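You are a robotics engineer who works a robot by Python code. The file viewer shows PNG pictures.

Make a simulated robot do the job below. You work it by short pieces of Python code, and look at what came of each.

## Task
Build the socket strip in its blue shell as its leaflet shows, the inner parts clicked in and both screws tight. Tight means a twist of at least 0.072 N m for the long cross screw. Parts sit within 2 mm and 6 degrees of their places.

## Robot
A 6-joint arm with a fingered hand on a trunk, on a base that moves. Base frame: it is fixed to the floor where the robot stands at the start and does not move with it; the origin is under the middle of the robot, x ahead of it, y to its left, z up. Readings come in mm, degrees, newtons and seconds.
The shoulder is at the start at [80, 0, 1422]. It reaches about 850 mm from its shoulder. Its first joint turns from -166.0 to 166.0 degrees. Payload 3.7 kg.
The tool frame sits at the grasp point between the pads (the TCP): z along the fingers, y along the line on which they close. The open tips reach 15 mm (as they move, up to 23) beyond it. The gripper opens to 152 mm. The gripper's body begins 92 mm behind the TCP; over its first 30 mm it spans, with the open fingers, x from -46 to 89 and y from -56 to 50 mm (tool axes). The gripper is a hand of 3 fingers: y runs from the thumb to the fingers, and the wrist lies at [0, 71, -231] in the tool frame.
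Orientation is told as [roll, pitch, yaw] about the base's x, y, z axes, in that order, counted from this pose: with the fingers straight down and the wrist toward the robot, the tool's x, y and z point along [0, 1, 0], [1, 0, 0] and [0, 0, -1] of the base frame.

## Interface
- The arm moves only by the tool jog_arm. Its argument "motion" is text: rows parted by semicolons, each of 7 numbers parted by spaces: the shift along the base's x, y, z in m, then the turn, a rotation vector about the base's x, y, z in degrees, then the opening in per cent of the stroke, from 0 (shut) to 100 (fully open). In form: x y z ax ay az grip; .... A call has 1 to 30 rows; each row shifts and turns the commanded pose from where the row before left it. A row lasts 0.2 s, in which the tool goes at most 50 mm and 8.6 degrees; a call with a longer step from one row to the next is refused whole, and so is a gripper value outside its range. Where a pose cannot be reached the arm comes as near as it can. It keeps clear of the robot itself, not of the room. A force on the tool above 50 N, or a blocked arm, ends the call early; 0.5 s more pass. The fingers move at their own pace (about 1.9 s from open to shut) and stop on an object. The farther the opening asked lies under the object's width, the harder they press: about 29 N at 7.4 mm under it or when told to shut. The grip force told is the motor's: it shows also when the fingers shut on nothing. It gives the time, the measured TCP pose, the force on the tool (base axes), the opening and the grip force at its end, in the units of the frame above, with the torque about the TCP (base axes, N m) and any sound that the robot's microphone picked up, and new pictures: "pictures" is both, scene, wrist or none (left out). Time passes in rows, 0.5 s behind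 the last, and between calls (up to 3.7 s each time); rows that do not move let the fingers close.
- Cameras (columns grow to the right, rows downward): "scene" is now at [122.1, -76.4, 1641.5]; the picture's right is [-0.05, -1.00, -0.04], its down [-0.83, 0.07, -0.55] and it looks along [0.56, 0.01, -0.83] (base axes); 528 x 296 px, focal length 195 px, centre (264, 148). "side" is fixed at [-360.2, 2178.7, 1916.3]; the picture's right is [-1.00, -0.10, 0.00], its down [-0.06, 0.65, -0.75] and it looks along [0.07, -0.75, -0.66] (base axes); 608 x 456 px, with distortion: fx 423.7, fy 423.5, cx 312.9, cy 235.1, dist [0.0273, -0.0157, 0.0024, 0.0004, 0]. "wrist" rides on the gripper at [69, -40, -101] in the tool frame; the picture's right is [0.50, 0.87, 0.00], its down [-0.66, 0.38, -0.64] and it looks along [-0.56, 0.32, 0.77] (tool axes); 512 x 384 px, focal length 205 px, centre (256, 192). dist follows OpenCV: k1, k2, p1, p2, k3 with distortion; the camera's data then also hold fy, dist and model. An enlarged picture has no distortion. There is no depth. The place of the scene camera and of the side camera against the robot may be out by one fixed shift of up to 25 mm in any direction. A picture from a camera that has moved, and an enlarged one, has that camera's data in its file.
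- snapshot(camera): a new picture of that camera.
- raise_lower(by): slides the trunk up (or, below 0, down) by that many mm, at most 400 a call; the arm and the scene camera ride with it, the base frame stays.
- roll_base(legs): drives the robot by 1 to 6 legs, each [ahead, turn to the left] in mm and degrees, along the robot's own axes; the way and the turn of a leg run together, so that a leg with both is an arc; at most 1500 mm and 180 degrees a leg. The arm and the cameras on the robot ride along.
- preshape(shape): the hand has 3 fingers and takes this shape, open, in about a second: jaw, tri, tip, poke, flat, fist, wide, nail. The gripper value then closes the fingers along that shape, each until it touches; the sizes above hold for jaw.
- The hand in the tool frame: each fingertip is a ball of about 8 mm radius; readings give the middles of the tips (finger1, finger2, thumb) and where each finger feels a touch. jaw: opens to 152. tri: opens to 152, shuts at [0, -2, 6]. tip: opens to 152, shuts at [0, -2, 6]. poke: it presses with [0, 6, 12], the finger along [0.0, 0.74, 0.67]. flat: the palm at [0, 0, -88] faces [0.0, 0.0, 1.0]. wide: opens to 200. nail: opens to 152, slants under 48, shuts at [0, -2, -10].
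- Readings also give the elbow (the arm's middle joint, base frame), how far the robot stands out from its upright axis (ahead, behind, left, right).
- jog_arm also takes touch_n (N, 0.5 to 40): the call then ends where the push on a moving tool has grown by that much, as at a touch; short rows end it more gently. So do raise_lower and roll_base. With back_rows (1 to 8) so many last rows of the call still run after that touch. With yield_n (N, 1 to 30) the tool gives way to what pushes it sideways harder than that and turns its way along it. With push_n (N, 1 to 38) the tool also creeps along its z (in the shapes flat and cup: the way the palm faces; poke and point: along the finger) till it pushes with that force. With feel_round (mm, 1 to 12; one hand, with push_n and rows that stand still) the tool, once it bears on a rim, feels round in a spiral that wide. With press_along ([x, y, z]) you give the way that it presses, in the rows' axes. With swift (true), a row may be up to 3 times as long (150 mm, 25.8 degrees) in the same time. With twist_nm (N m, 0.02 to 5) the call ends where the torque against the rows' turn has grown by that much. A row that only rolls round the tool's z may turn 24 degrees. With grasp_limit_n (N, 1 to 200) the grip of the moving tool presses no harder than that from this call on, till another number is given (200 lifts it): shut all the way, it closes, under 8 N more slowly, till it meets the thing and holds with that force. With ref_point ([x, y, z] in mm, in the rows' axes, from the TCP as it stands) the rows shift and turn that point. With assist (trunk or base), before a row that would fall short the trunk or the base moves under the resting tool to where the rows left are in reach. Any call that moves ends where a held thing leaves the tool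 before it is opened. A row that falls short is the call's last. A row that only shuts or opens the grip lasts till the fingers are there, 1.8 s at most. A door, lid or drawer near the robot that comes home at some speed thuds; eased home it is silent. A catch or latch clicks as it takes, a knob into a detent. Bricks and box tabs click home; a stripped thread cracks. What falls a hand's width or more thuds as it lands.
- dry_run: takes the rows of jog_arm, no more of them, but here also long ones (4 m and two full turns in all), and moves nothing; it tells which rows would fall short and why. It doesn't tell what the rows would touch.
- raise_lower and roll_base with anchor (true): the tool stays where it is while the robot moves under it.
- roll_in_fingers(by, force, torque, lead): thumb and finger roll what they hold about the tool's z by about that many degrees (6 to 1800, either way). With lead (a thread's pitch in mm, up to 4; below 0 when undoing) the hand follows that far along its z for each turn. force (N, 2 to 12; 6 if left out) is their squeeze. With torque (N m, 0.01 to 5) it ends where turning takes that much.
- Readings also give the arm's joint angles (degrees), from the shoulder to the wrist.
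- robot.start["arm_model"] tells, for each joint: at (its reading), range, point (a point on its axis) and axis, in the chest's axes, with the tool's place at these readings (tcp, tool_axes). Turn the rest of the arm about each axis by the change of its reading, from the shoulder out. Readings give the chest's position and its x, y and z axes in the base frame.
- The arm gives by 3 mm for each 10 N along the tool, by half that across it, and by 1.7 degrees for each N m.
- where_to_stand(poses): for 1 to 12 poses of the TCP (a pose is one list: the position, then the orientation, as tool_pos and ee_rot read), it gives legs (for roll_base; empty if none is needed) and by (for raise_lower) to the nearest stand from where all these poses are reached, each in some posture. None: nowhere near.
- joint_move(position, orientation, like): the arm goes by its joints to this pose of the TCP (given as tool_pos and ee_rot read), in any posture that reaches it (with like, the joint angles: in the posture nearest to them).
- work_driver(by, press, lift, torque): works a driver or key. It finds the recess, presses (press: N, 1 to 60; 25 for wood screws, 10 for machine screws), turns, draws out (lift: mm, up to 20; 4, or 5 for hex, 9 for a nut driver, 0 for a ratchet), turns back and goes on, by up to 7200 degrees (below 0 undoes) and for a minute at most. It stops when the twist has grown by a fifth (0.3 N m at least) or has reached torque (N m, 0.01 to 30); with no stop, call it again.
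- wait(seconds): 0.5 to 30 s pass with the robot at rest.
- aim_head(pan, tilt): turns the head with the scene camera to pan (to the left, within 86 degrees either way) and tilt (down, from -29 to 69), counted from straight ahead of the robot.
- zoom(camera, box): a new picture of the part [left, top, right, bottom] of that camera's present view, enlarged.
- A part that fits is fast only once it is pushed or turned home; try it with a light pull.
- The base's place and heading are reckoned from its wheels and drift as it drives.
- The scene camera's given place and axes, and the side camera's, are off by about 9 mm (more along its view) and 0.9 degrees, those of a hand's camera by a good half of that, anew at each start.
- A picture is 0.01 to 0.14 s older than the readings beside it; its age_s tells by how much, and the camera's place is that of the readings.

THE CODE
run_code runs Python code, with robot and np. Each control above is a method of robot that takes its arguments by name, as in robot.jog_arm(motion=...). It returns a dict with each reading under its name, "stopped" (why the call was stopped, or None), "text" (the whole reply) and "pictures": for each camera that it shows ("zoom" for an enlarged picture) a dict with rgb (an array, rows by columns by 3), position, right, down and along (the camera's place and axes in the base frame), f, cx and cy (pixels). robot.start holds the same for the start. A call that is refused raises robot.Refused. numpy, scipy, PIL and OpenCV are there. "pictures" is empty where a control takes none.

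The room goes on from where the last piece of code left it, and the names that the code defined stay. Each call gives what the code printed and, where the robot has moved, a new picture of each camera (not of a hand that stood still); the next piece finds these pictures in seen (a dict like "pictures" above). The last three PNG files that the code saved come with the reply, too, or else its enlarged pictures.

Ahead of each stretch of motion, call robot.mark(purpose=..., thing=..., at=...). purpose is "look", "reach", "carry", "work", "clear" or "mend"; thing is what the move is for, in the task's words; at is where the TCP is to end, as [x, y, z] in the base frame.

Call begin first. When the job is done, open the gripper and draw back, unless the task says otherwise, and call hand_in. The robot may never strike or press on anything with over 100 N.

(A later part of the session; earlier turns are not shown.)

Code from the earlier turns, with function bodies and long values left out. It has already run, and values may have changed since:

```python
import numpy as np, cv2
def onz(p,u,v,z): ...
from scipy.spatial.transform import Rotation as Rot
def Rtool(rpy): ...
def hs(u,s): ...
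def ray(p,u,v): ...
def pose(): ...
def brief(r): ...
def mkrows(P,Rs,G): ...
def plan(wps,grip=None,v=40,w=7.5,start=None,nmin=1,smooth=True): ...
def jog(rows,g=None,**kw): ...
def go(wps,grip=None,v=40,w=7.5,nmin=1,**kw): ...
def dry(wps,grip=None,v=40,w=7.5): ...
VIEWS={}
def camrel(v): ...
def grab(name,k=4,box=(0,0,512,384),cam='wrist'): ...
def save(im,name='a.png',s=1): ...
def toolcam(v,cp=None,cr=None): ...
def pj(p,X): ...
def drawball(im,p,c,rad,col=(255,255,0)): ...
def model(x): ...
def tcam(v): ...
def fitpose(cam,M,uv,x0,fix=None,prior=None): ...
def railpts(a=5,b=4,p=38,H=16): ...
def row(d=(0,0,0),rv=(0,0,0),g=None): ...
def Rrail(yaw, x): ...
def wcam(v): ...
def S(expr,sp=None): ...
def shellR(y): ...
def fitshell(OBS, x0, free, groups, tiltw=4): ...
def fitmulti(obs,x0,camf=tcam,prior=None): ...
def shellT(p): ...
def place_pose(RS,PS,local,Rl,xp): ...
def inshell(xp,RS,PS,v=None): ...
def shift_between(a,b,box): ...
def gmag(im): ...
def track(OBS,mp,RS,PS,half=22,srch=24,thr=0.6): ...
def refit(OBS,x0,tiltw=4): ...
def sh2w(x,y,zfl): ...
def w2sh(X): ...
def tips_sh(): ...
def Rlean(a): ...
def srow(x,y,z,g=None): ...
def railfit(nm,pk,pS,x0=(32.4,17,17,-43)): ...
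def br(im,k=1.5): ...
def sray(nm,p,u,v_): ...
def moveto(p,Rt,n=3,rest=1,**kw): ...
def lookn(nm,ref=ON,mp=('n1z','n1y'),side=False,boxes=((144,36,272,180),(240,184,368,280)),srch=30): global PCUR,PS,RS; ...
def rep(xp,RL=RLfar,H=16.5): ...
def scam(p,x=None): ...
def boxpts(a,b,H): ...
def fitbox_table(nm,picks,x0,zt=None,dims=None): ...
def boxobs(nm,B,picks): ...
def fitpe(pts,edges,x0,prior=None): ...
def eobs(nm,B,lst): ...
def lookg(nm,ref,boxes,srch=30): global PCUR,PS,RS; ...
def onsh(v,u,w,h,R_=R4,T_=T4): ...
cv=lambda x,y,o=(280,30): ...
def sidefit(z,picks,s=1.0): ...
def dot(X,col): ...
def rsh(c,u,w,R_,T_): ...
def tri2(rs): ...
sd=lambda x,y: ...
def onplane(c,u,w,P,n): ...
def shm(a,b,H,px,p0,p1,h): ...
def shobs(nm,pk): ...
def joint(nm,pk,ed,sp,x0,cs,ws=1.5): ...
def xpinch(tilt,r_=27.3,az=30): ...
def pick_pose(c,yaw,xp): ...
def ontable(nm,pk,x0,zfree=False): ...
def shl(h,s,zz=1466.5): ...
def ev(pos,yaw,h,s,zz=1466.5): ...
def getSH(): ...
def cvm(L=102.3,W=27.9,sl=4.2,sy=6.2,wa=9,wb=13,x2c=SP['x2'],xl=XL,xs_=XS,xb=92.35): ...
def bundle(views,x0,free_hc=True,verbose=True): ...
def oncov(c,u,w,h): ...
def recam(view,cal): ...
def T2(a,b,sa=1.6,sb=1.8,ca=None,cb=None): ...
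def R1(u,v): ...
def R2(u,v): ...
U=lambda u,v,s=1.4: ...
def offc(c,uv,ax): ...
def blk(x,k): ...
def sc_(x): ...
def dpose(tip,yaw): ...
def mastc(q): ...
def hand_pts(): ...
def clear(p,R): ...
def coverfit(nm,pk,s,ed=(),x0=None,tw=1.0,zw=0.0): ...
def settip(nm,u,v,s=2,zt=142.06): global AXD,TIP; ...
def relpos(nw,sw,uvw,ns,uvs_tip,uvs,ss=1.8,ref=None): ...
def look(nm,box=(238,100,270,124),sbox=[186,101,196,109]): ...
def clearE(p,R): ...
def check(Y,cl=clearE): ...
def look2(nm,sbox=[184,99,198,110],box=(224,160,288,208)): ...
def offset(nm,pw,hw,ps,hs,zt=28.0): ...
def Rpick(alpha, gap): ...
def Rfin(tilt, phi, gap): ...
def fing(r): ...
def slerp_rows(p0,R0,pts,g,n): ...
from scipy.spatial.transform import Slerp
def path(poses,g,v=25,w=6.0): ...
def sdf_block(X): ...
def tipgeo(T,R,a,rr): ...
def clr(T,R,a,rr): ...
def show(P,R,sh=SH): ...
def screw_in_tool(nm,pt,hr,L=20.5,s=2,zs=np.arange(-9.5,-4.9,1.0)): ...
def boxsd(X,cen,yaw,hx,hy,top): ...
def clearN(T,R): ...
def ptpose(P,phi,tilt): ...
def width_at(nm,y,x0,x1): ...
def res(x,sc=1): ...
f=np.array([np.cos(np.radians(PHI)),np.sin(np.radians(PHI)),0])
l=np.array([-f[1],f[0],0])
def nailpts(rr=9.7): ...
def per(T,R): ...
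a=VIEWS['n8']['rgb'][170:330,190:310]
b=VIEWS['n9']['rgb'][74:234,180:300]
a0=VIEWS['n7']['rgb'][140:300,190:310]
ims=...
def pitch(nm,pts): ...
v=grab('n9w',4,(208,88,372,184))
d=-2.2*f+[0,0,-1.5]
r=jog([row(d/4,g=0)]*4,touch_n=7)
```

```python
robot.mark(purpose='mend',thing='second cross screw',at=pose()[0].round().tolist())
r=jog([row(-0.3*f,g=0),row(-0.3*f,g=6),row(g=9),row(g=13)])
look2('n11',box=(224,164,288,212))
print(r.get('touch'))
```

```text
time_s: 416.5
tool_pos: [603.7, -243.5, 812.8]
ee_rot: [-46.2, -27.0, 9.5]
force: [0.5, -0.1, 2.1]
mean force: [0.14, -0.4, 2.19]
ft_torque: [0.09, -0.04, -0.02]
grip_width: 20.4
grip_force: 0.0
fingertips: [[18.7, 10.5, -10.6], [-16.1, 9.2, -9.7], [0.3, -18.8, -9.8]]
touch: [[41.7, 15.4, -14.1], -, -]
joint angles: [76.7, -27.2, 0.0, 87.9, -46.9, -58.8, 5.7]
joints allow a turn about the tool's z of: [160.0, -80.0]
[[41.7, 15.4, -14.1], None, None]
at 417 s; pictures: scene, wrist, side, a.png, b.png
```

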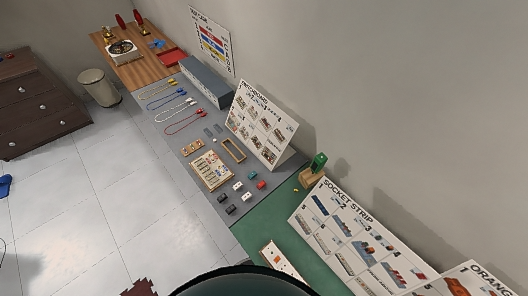

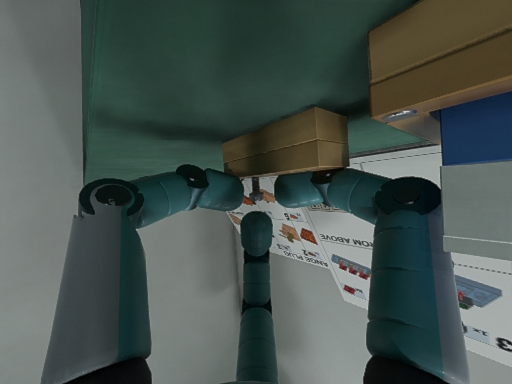

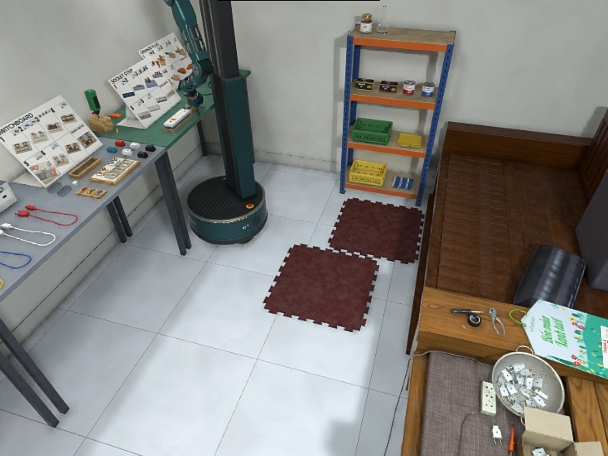

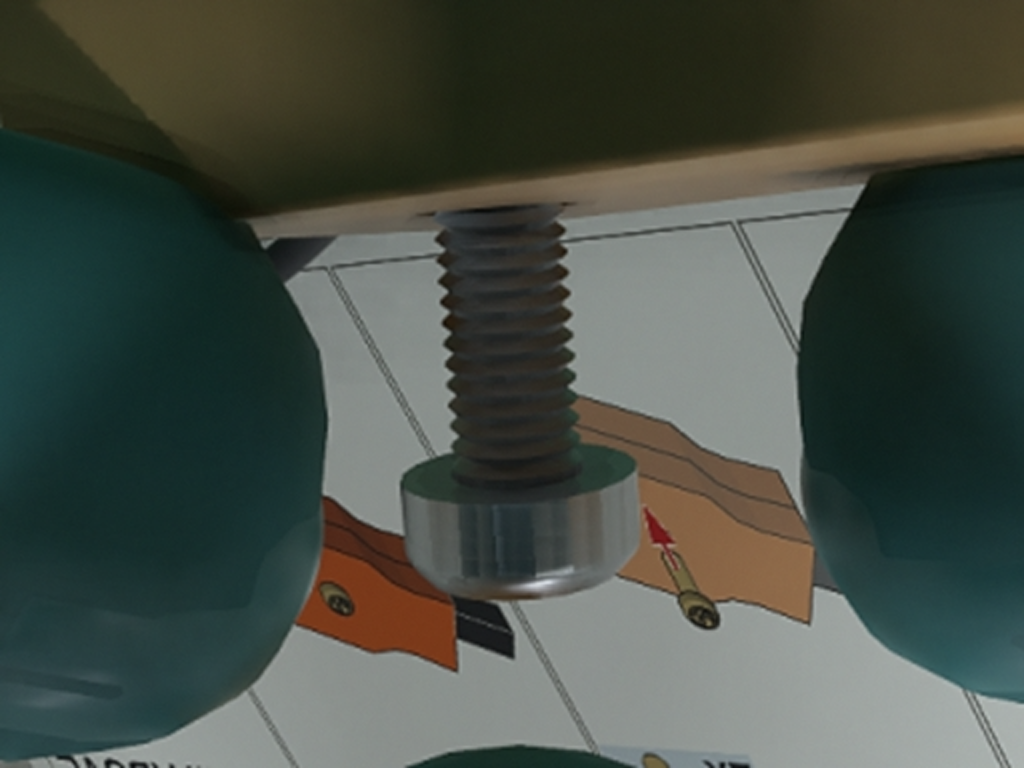

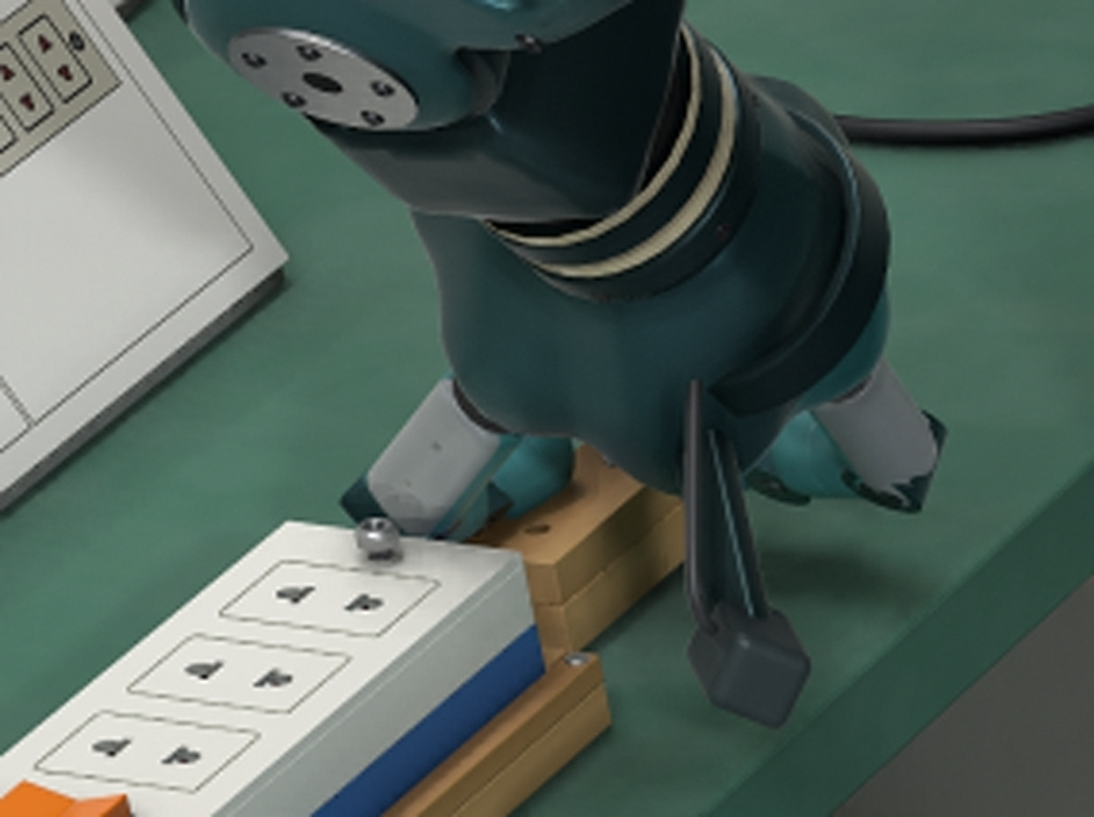

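```python
tp,tR=pose();c=wcam(VIEWS['n11'])
o,d=ray(c,*U(519,473,2));Hu=o+d*122.5/(d@c['along']);print('head underside',Hu.round(2),'tool',(tR.T@(Hu-tp)).round(1))
o,d=ray(c,*U(500,212,2));print('hole',(o+d*122/(d@c['along'])).round(2))
NP,NR=nailpts(18)
def ringpose(C,R): return (np.array(C,float)-R@[0,0,-10],R)
C0=tp+tR@[0,0,-10];print('ring centre now',C0.round(1))
Rend=Rtool([0,0,62])
Rm=Slerp([0,1],Rot.from_matrix([tR,Rend]))(0.45).as_matrix()
Cend=np.r_[Hu[:2],Hu[2]+5]
W=[ringpose(C0+[0,0,3],tR),ringpose(0.5*(C0+Cend)+[0,0,3.5],Rm),ringpose(Cend,Rend)]
rows,P,R=path(W,13,v=4,w=7)
print(robot.dry_run(motion='; '.join(rows))['text'])
for p_,R_ in zip(P,R):
    X=p_+NP@R_.T;D=X-(Hu+[0,0,2.2]);q=np.c_[np.hypot(D[:,0],D[:,1])-4.65,abs(D[:,2])-2.2]
    print(p_.round(),'head',(np.linalg.norm(np.maximum(q,0),axis=1)-NR).min().round(1),{k:float(v) for k,v in clearN(p_,R_).items()},show(p_,R_))
for yaw in (95,110,125,140): print(yaw,show([652.5,38.7,826],Rtool([0,0,yaw])))
```

```text
head underside [ 601.33 -238.67  812.35] tool [ 3.4 -1.6 -3.9]
hole [ 601.23 -238.52  802.6 ]
ring centre now [ 599.4 -236.9  819. ]
every row is in reach
fingertips at the last pose, as now bent (base frame): [[590.0, -219.0, 817.0], [619.0, -236.0, 817.0], [592.0, -253.0, 817.0]]
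[ 604. -244.  813.] head 4.1 {'block': -3.7, 'strip': -1.4, 'cradle': 6.7, 'screw1': 3.5, 'table': 6.5} [75, -27, 88, -46, -60, 7] m38 k60
[ 604. -244.  815.] head 4.1 {'block': -2.0, 'strip': -0.3, 'cradle': 8.6, 'screw1': 4.1, 'table': 8.4} [75, -27, 89, -46, -61, 6] m38 k60
[ 604. -243.  815.] head 4.1 {'block': -1.8, 'strip': 0.0, 'cradle': 9.8, 'screw1': 5.4, 'table': 15.3} [78, -28, 90, -46, -60, -2] m38 k67
[ 604. -243.  815.] head 4.2 {'block': -2.1, 'strip': 0.6, 'cradle': 10.3, 'screw1': 7.1, 'table': 19.5} [82, -27, 92, -45, -59, -14] m38 k77
[ 604. -242.  814.] head 4.3 {'block': -2.0, 'strip': 1.2, 'cradle': 11.4, 'screw1': 9.3, 'table': 19.7} [85, -27, 94, -44, -58, -24] m38 k84
[ 604. -242.  814.] head 4.5 {'block': -1.7, 'strip': 2.1, 'cradle': 13.1, 'screw1': 11.5, 'table': 20.0} [88, -26, 95, -43, -59, -34] m39 k89
[ 604. -241.  813.] head 4.6 {'block': -1.1, 'strip': 3.7, 'cradle': 15.1, 'screw1': 15.0, 'table': 20.6} [89, -25, 96, -42, -59, -44] m40 k93
[ 604. -241.  813.] head 4.7 {'block': -0.3, 'strip': 6.1, 'cradle': 17.5, 'screw1': 19.4, 'table': 21.4} [90, -24, 97, -41, -61, -52] m41 k94
[ 604. -241.  812.] head 4.8 {'block': 0.5, 'strip': 9.5, 'cradle': 20.1, 'screw1': 24.5, 'table': 22.2} [90, -23, 97, -41, -62, -60] m43 k95
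[ 603. -240.  811.] head 4.8 {'block': 1.7, 'strip': 14.1, 'cradle': 23.2, 'screw1': 29.9, 'table': 23.2} [90, -21, 97, -40, -63, -68] m44 k95
[ 603. -240.  810.] head 4.9 {'block': 3.6, 'strip': 19.4, 'cradle': 26.4, 'screw1': 35.4, 'table': 24.5} [90, -20, 96, -40, -65, -75] m46 k94
[ 602. -240.  809.] head 5.0 {'block': 5.0, 'strip': 24.9, 'cradle': 30.0, 'screw1': 40.8, 'table': 25.8} [89, -18, 96, -40, -66, -81] m47 k93
[ 602. -239.  809.] head 4.9 {'block': 5.7, 'strip': 30.4, 'cradle': 33.5, 'screw1': 46.0, 'table': 27.4} [88, -17, 95, -40, -68, -88] m47 k92
[ 602. -239.  808.] head 4.8 {'block': 6.0, 'strip': 35.6, 'cradle': 37.1, 'screw1': 50.8, 'table': 27.7} [87, -15, 93, -41, -69, -93] m45 k91
[ 601. -239.  807.] head 4.9 {'block': 6.2, 'strip': 38.1, 'cradle': 38.8, 'screw1': 53.0, 'table': 27.8} [86, -14, 92, -41, -70, -96] m45 k91
95 [-3, -14, 97, -32, -107, -55] m7 k41
110 [-5, -16, 99, -36, -100, -65] m15 k27
125 [-7, -19, 101, -39, -91, -75] m23 k11
140 [-8, -22, 102, -41, -82, -85] m33 k-5
at 417 s; pictures: scene, wrist, side
```

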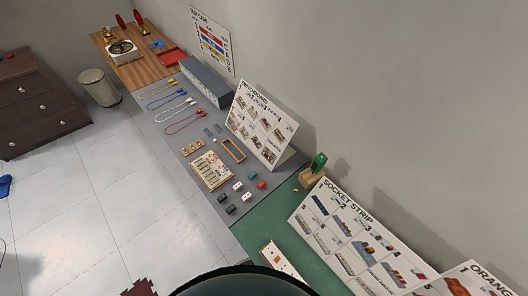

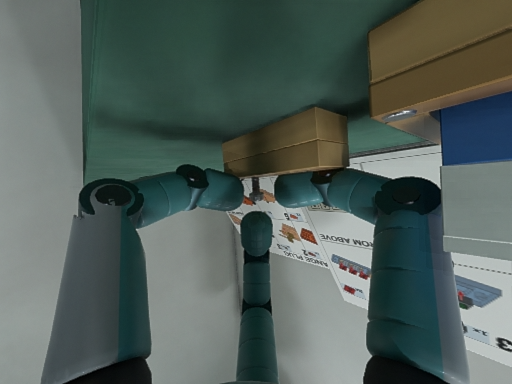

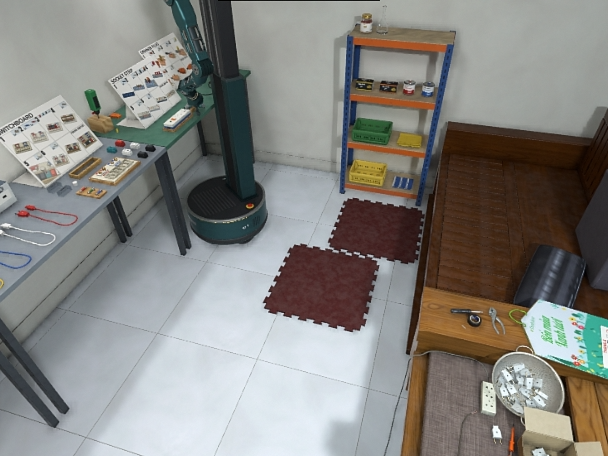

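```python
W=[ringpose(C0+[0,0,6],tR),ringpose(0.5*(C0+Cend)+[0,0,7],Rm),ringpose(Cend,Rend)]
rows,P,R=path(W,13,v=4,w=7)
print(robot.dry_run(motion='; '.join(rows))['text'])
robot.mark(purpose='reach',thing='second cross screw',at=P[-1].round().tolist())
r=jog(rows)
look2('p0',box=(224,172,288,220))
print(r.get('touch'))
```

```text
every row is in reach
fingertips at the last pose, as now bent (base frame): [[590.0, -219.0, 817.0], [619.0, -236.0, 817.0], [592.0, -253.0, 817.0]]
time_s: 419.9
tool_pos: [600.9, -236.5, 807.1]
ee_rot: [-0.2, 0.0, 62.1]
force: [0.3, 0.5, 0.1]
ft_torque: [0.02, 0.01, 0.03]
grip_width: 19.5
grip_force: 0.1
fingertips: [[16.1, 8.9, -9.2], [-16.1, 9.2, -9.7], [0.7, -17.9, -8.7]]
joint angles: [87.6, -14.3, 0.0, 92.4, -40.6, -68.4, -97.0]
joints allow a turn about the tool's z of: [90.0, -50.0]
None
at 420 s; pictures: scene, wrist, side, a.png, b.png
```

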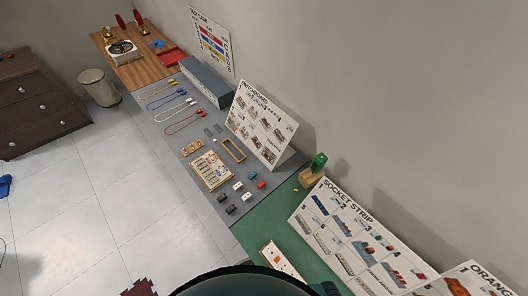

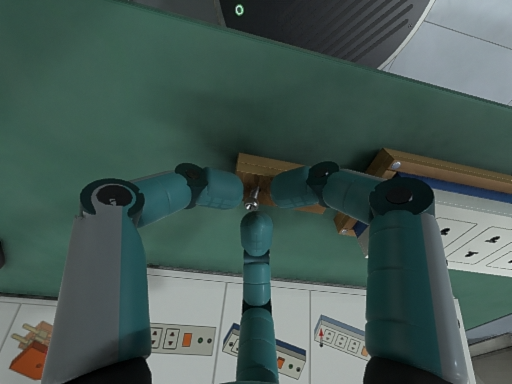

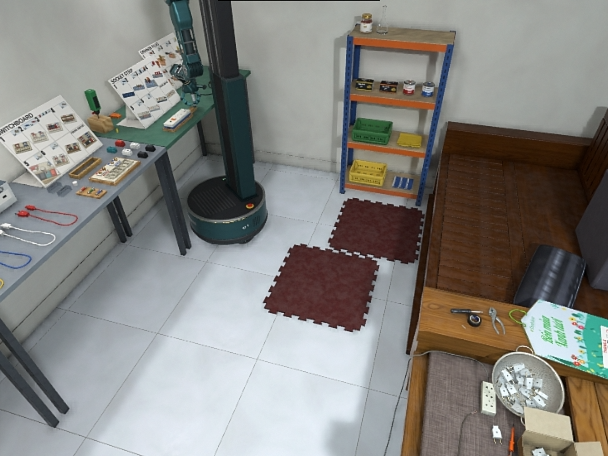

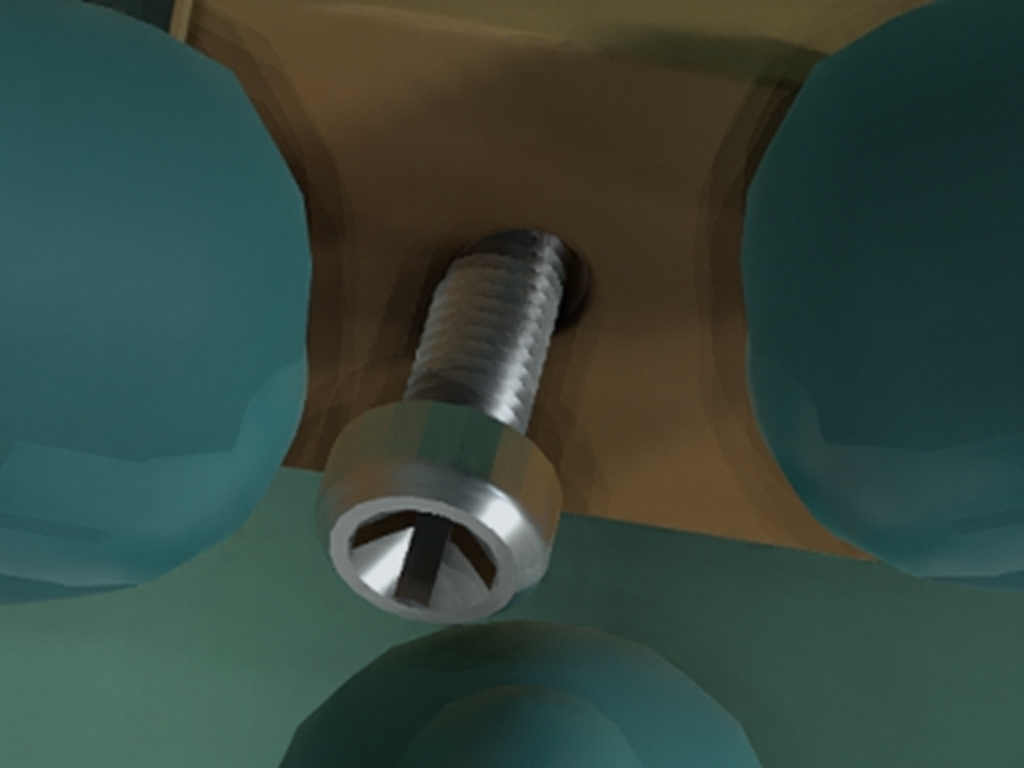

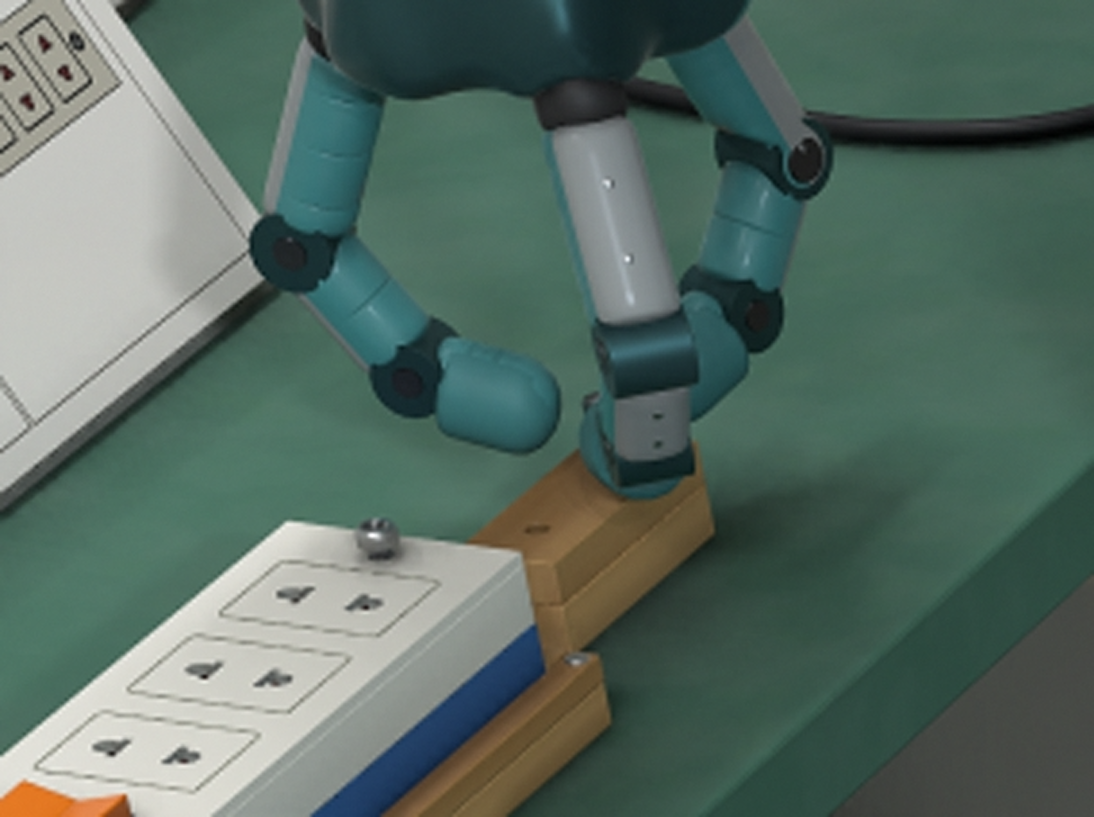

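```python
tp,tR=pose();c=wcam(VIEWS['p0'])
hh=onz(c,*U(522,284,2),802.4);ht=onz(c,*U(423,561,2),816.6);print(hh.round(2),ht.round(2),'lean',np.degrees(np.arctan2(np.linalg.norm((ht-hh)[:2]),14.2)).round(1))
Tg=np.r_[hh[:2]+0.15*(ht-hh)[:2],802.7];d=Tg-tp;print(d)
robot.mark(purpose='reach',thing='second cross screw',at=Tg.round(1).tolist())
r=jog([row(d/4,g=13)]*4,touch_n=3)
look2('p1',box=(224,176,288,224))
print(r.get('touch'))
```

```text
[ 601.36 -236.04  802.4 ] [ 603.11 -239.67  816.6 ] lean 15.8
[ 0.72 -0.08 -4.4 ]
time_s: 420.9
tool_pos: [601.1, -238.5, 803.0]
ee_rot: [-0.4, -0.1, 62.1]
force: [0.1, -0.2, -0.2]
ft_torque: [-0.01, 0.04, 0.0]
grip_width: 19.5
grip_force: 0.1
fingertips: [[16.1, 8.9, -9.2], [-16.1, 9.2, -9.7], [0.7, -17.9, -8.7]]
joint angles: [87.7, -14.0, 0.0, 91.2, -40.8, -67.7, -96.3]
joints allow a turn about the tool's z of: [100.0, -50.0]
None
at 421 s; pictures: scene, wrist, side, a.png, b.png
```

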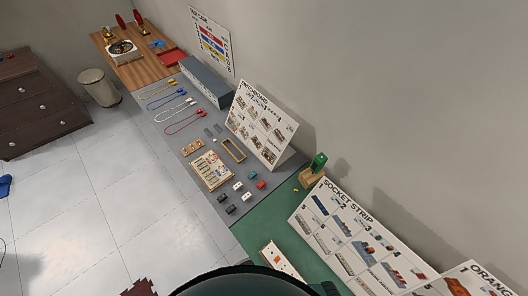

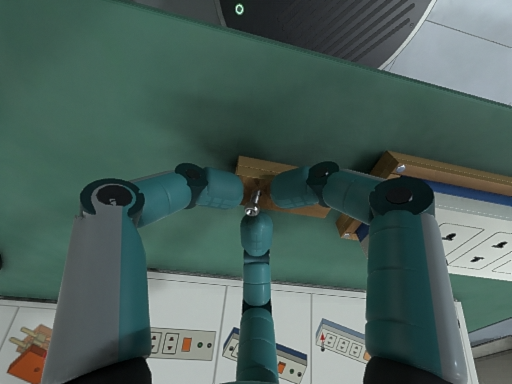

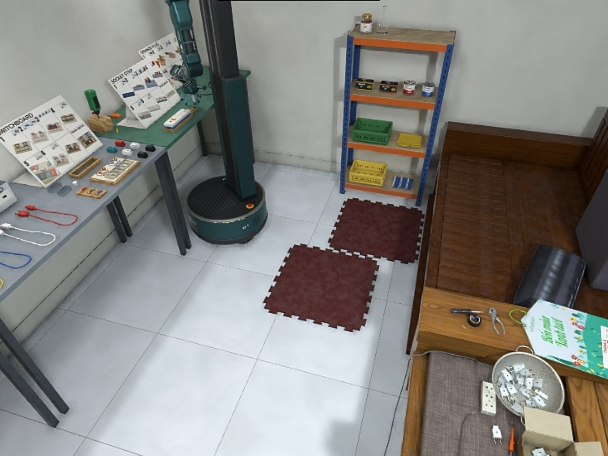

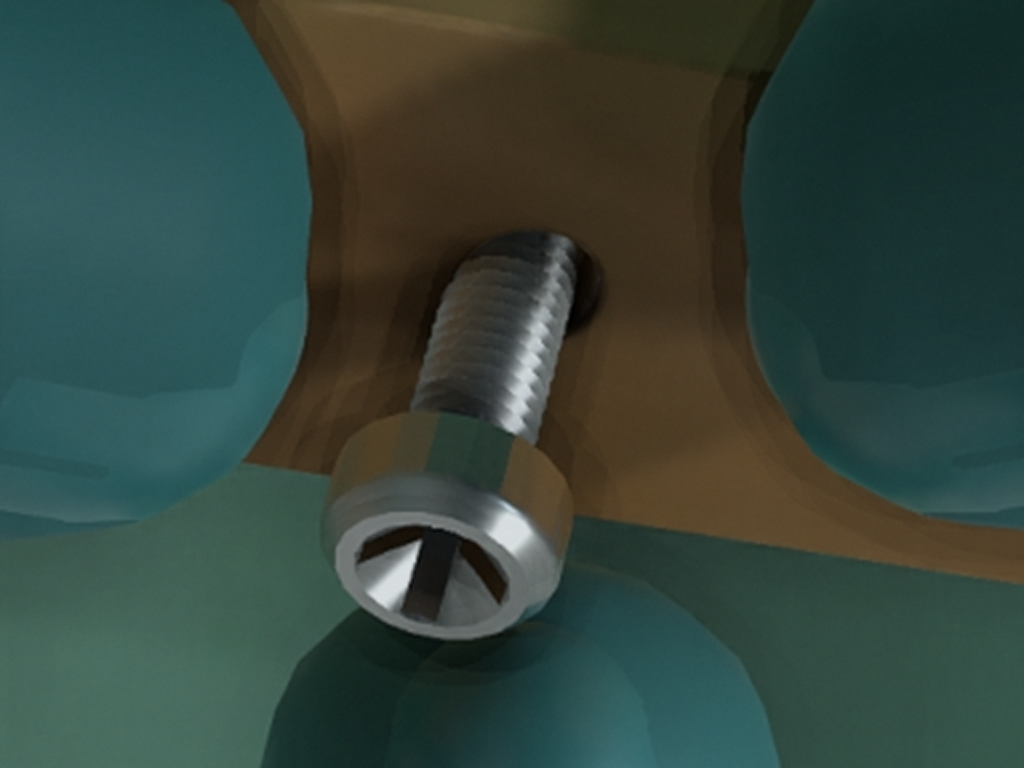

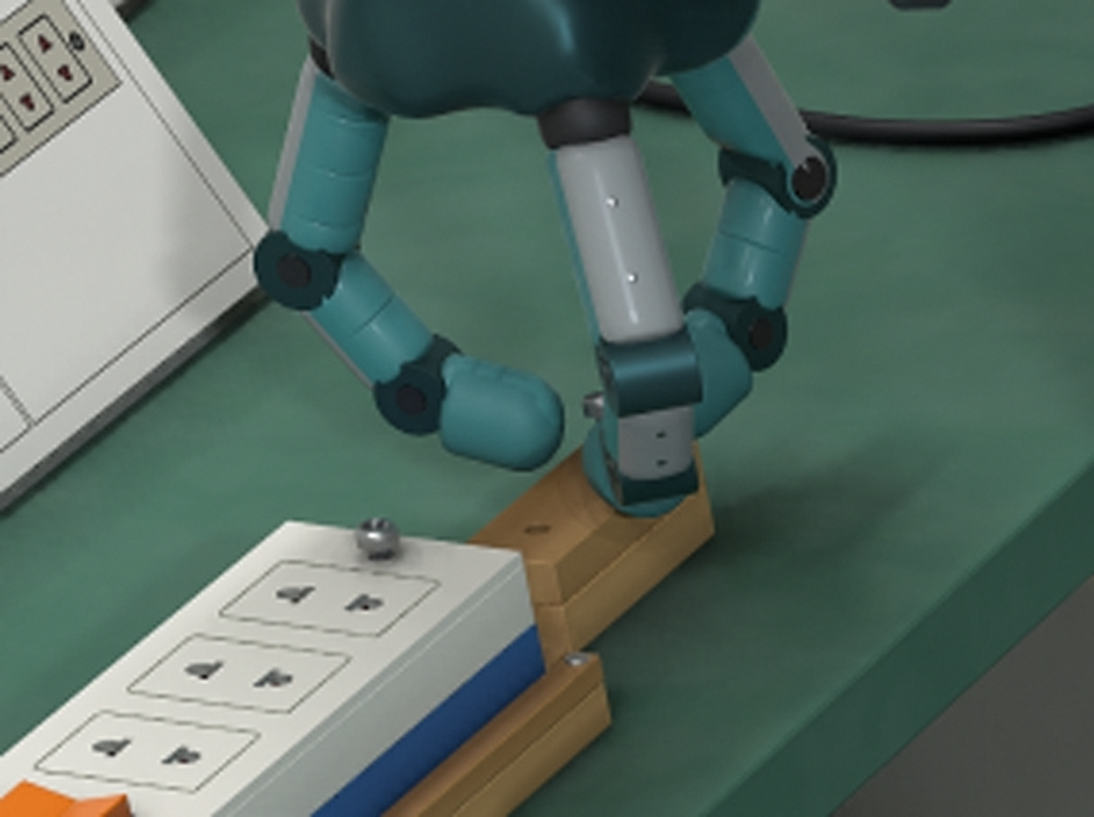

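```python
tp,tR=pose();ct=tcam(VIEWS['p1'])
for zt in (0,0.6,1.2): print(zt,onz(ct,*U(532,288,2),zt).round(2),onz(ct,*U(432,576,2),zt-14.2).round(2))
hx=onz(ct,*U(532,288,2),0.6)
if np.linalg.norm(hx[:2])<1.3:
    r=jog([row(g=9),row(g=6),row(g=0),row(g=0)],grasp_limit_n=5)
    look2('p2',box=(224,176,288,224))
    print(r.get('touch'))
```

```text
0 [0.39 0.73 0.  ] [ -2.7   -1.71 -14.2 ]
0.6 [-0.05  0.99  0.6 ] [ -3.24  -1.42 -13.6 ]
1.2 [-0.5   1.26  1.2 ] [ -3.79  -1.13 -13.  ]
time_s: 423.0
tool_pos: [601.0, -238.4, 802.9]
ee_rot: [-0.4, -0.1, 62.1]
force: [0.5, -0.3, 0.1]
mean force: [0.3, 0.14, 0.27]
ft_torque: [-0.01, 0.01, -0.02]
grip_width: 6.6
grip_force: 5.3
fingertips: [[9.2, 5.6, -11.5], [-8.7, 5.0, -11.2], [-0.2, -11.9, -11.0]]
touch: [[4.3, 2.0, -11.4], [-3.8, 0.9, -11.1], [0.3, -5.4, -10.6]]
joint angles: [87.7, -14.0, 0.0, 91.2, -40.8, -67.7, -96.3]
joints allow a turn about the tool's z of: [100.0, -50.0]
[[4.3, 2.0, -11.4], [-3.8, 0.9, -11.1], [0.3, -5.4, -10.6]]
at 423 s; pictures: scene, wrist, side, a.png, b.png
```

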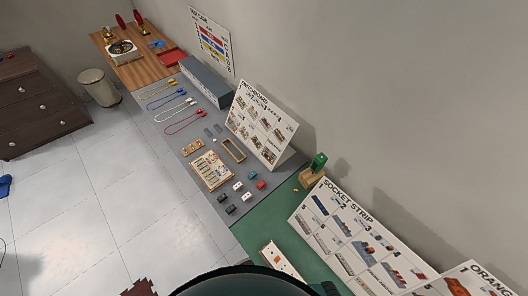

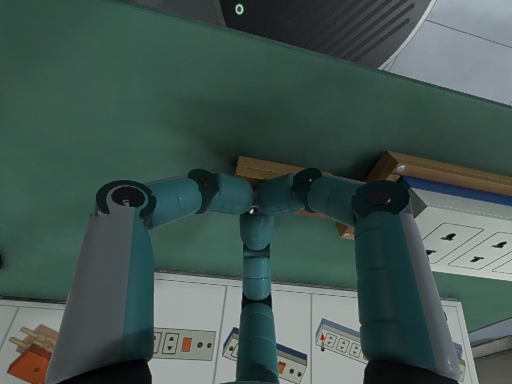

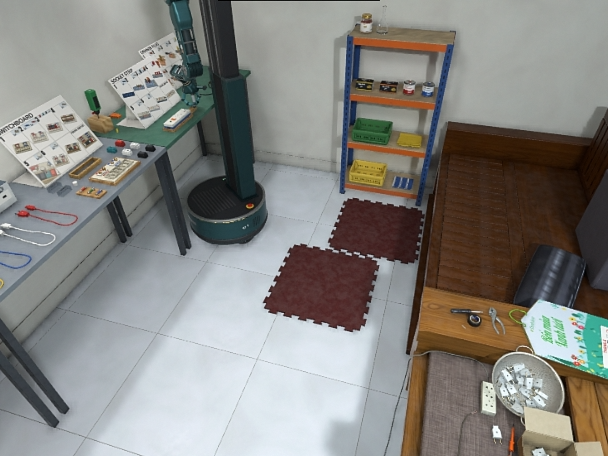

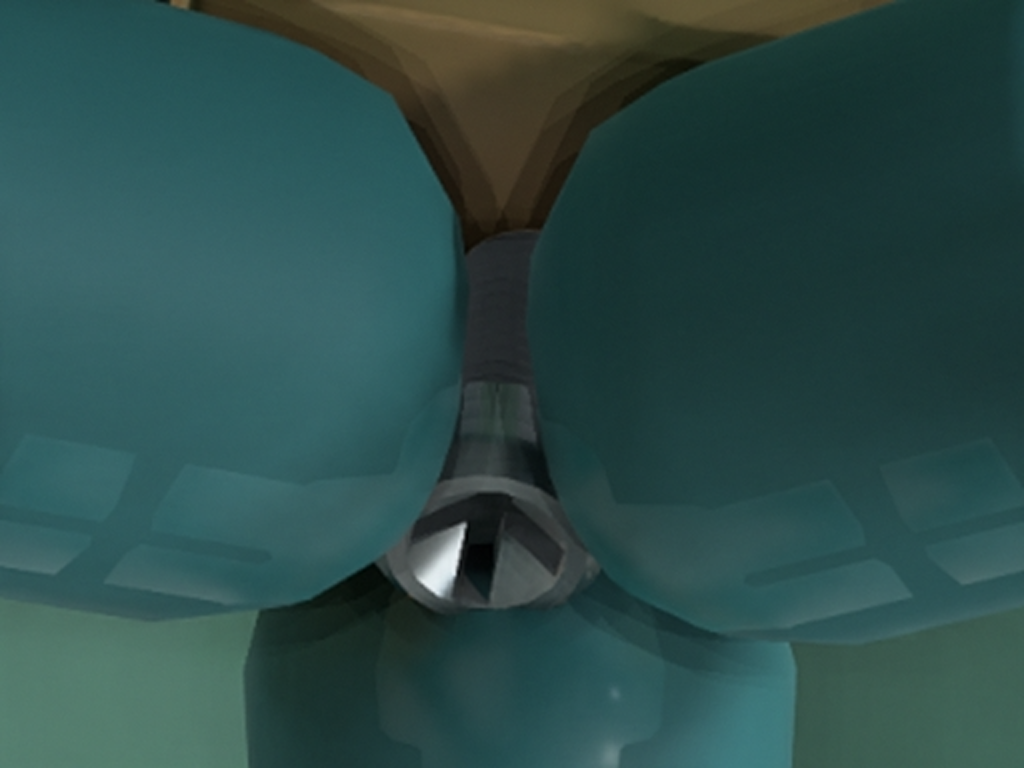

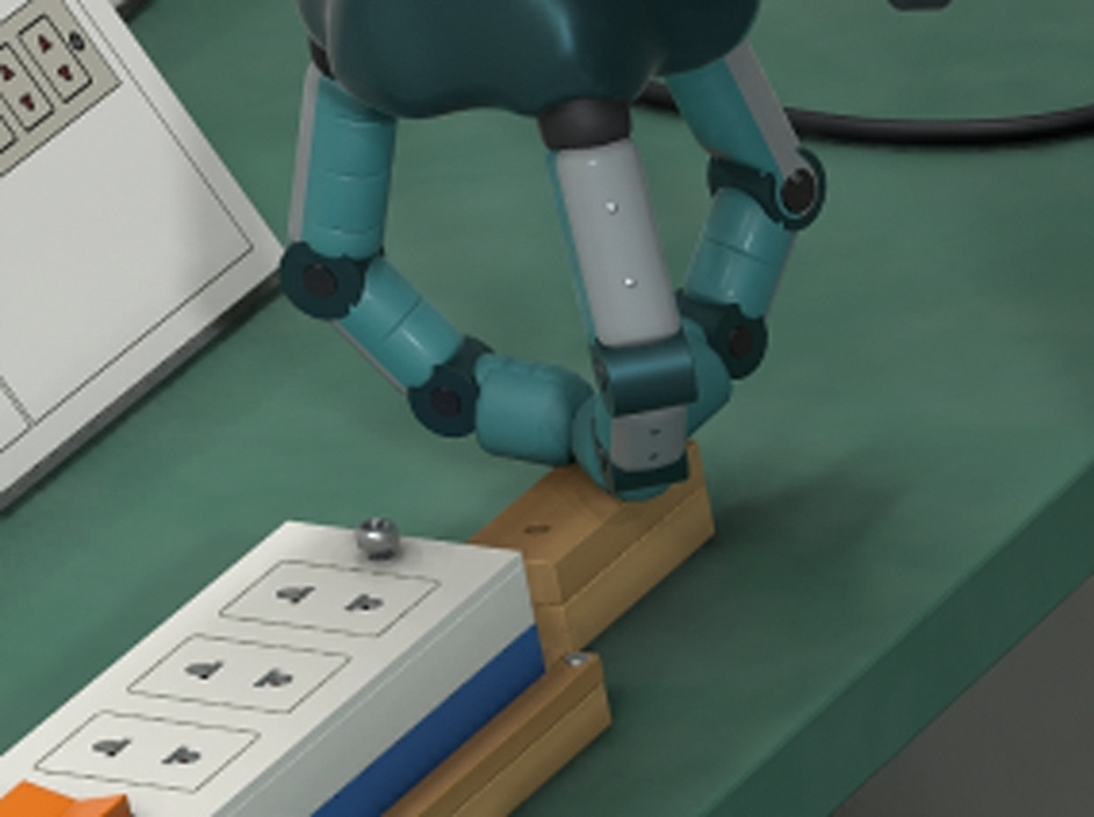

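```python
tp,tR=pose();ct=tcam(VIEWS['p2'])
for zt in (-13,-13.7,-14.4): print(zt,onz(ct,*U(488,547,2),zt).round(2))
d=tR@np.array([-0.1,1.2,0])+[0,0,-1.4]
r=jog([row(g=7),row(d/2,g=7),row(d/2,g=7),row(g=7)])
look2('p3',box=(224,176,288,224))
ct=tcam(VIEWS['p3'])
```

```text
-13 [ -1.46  -0.1  -13.  ]
-13.7 [ -0.85  -0.45 -13.7 ]
-14.4 [ -0.24  -0.79 -14.4 ]
time_s: 424.2
tool_pos: [601.6, -236.5, 801.8]
ee_rot: [-0.4, -0.1, 62.1]
force: [-0.3, -0.3, 0.8]
ft_torque: [0.0, -0.03, 0.03]
grip_width: 9.3
grip_force: 0.1
fingertips: [[9.2, 5.7, -10.1], [-10.0, 5.4, -11.5], [0.4, -13.5, -9.8]]
joint angles: [87.2, -13.9, 0.0, 90.8, -40.9, -67.7, -95.7]
joints allow a turn about the tool's z of: [110.0, -50.0]
at 424 s; pictures: scene, wrist, side, a.png, b.png
```

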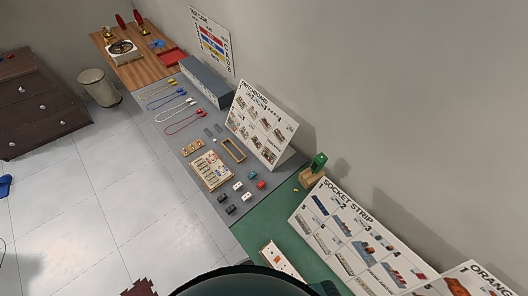

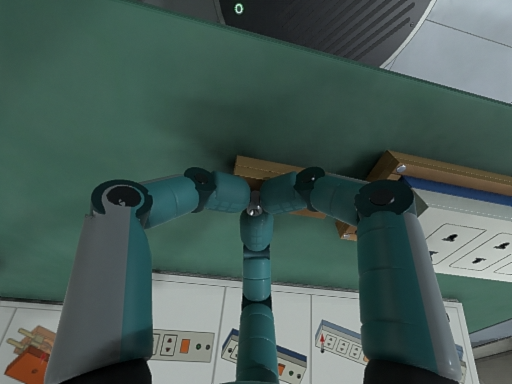

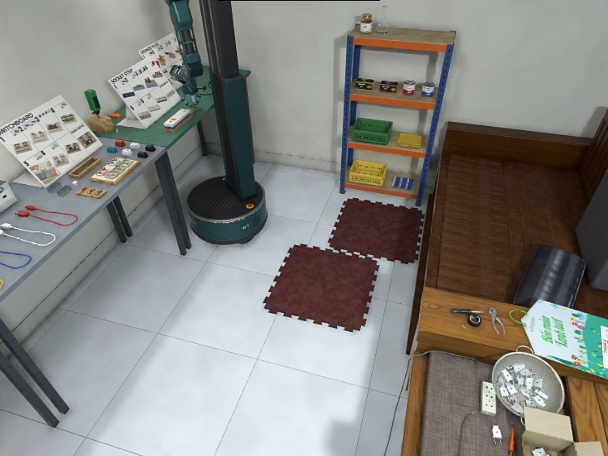

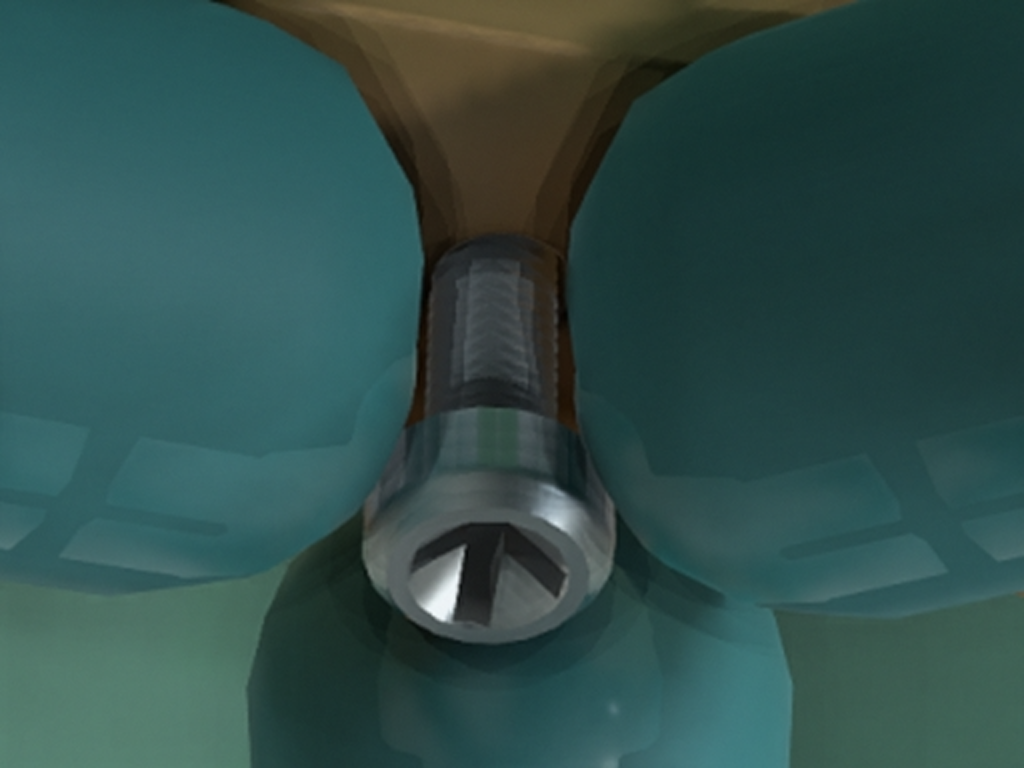

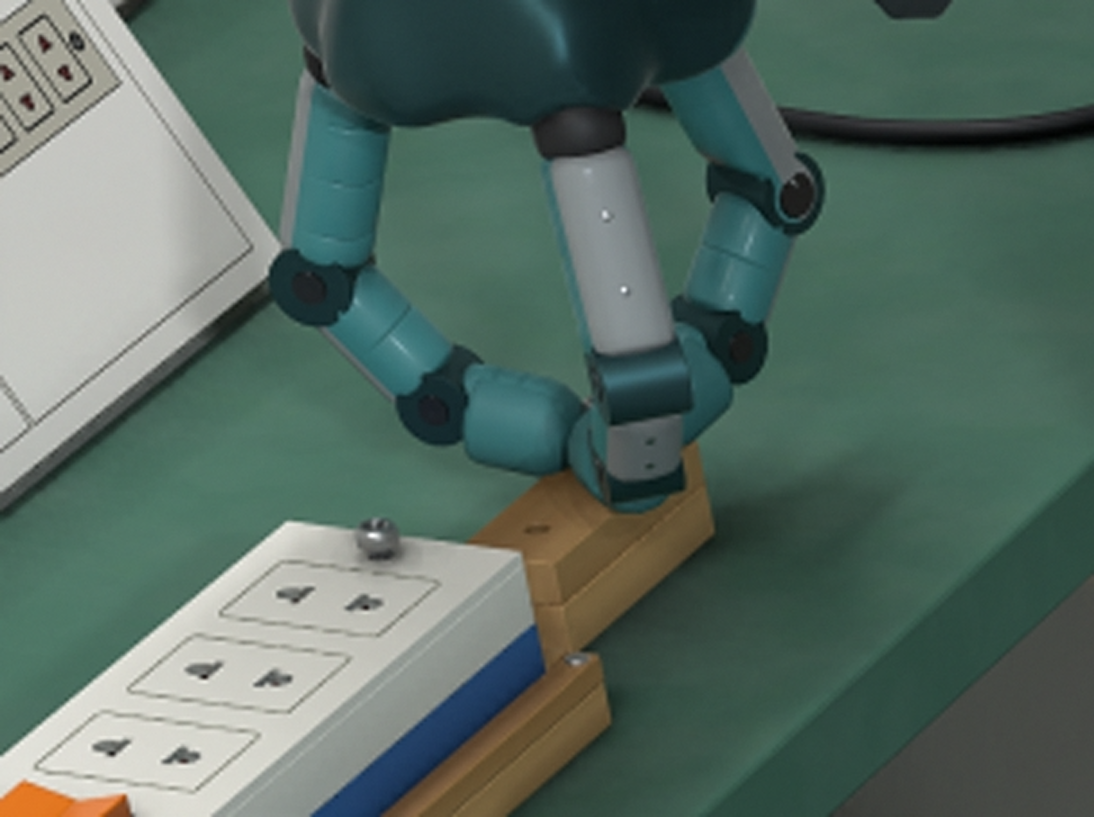

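```python
r=jog([row(g=0),row(g=0)],grasp_limit_n=5)
print(r.get('touch'))
grab('p4',8,(224,176,288,224))
robot.mark(purpose='carry',thing='second cross screw',at=[601.6,-236.5,807])
r=jog([row((0,0,1.7),g=0)]*3)
look2('p5',box=(224,176,288,224));save(VIEWS['p4']['rgb'],'c.png',2)
print(r.get('touch'))
```

```text
time_s: 425.1
tool_pos: [601.6, -236.6, 801.8]
ee_rot: [-0.4, -0.1, 62.1]
force: [0.4, 0.4, 1.1]
mean force: [-0.1, 0.18, -0.17]
ft_torque: [0.04, -0.02, -0.02]
grip_width: 2.5
grip_force: 5.2
fingertips: [[7.5, 4.6, -10.7], [-6.5, 3.9, -10.6], [-0.5, -8.7, -11.2]]
touch: [[0.9, 3.3, -6.4], [-0.8, 3.2, -6.0], [0.0, -2.7, -9.5]]
joint angles: [87.2, -13.9, 0.0, 90.8, -40.9, -67.7, -95.7]
joints allow a turn about the tool's z of: [110.0, -50.0]
[[0.9, 3.3, -6.4], [-0.8, 3.2, -6.0], [0.0, -2.7, -9.5]]
time_s: 426.0
tool_pos: [601.7, -235.3, 806.7]
ee_rot: [-0.3, -0.1, 62.0]
force: [0.3, -0.2, 0.3]
ft_torque: [0.0, 0.0, 0.02]
grip_width: 1.4
grip_force: 5.3
fingertips: [[7.5, 4.6, -10.7], [-6.5, 3.9, -10.6], [0.7, -9.2, -10.3]]
touch: [[0.4, 3.2, -6.1], [-0.4, 2.8, -5.7], [0.6, -2.5, -9.9]]
joint angles: [87.3, -14.2, 0.0, 92.2, -40.6, -68.5, -96.5]
joints allow a turn about the tool's z of: [100.0, -50.0]
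[[0.4, 3.2, -6.1], [-0.4, 2.8, -5.7], [0.6, -2.5, -9.9]]
at 426 s; pictures: scene, wrist, side, a.png, b.png, c.png
```

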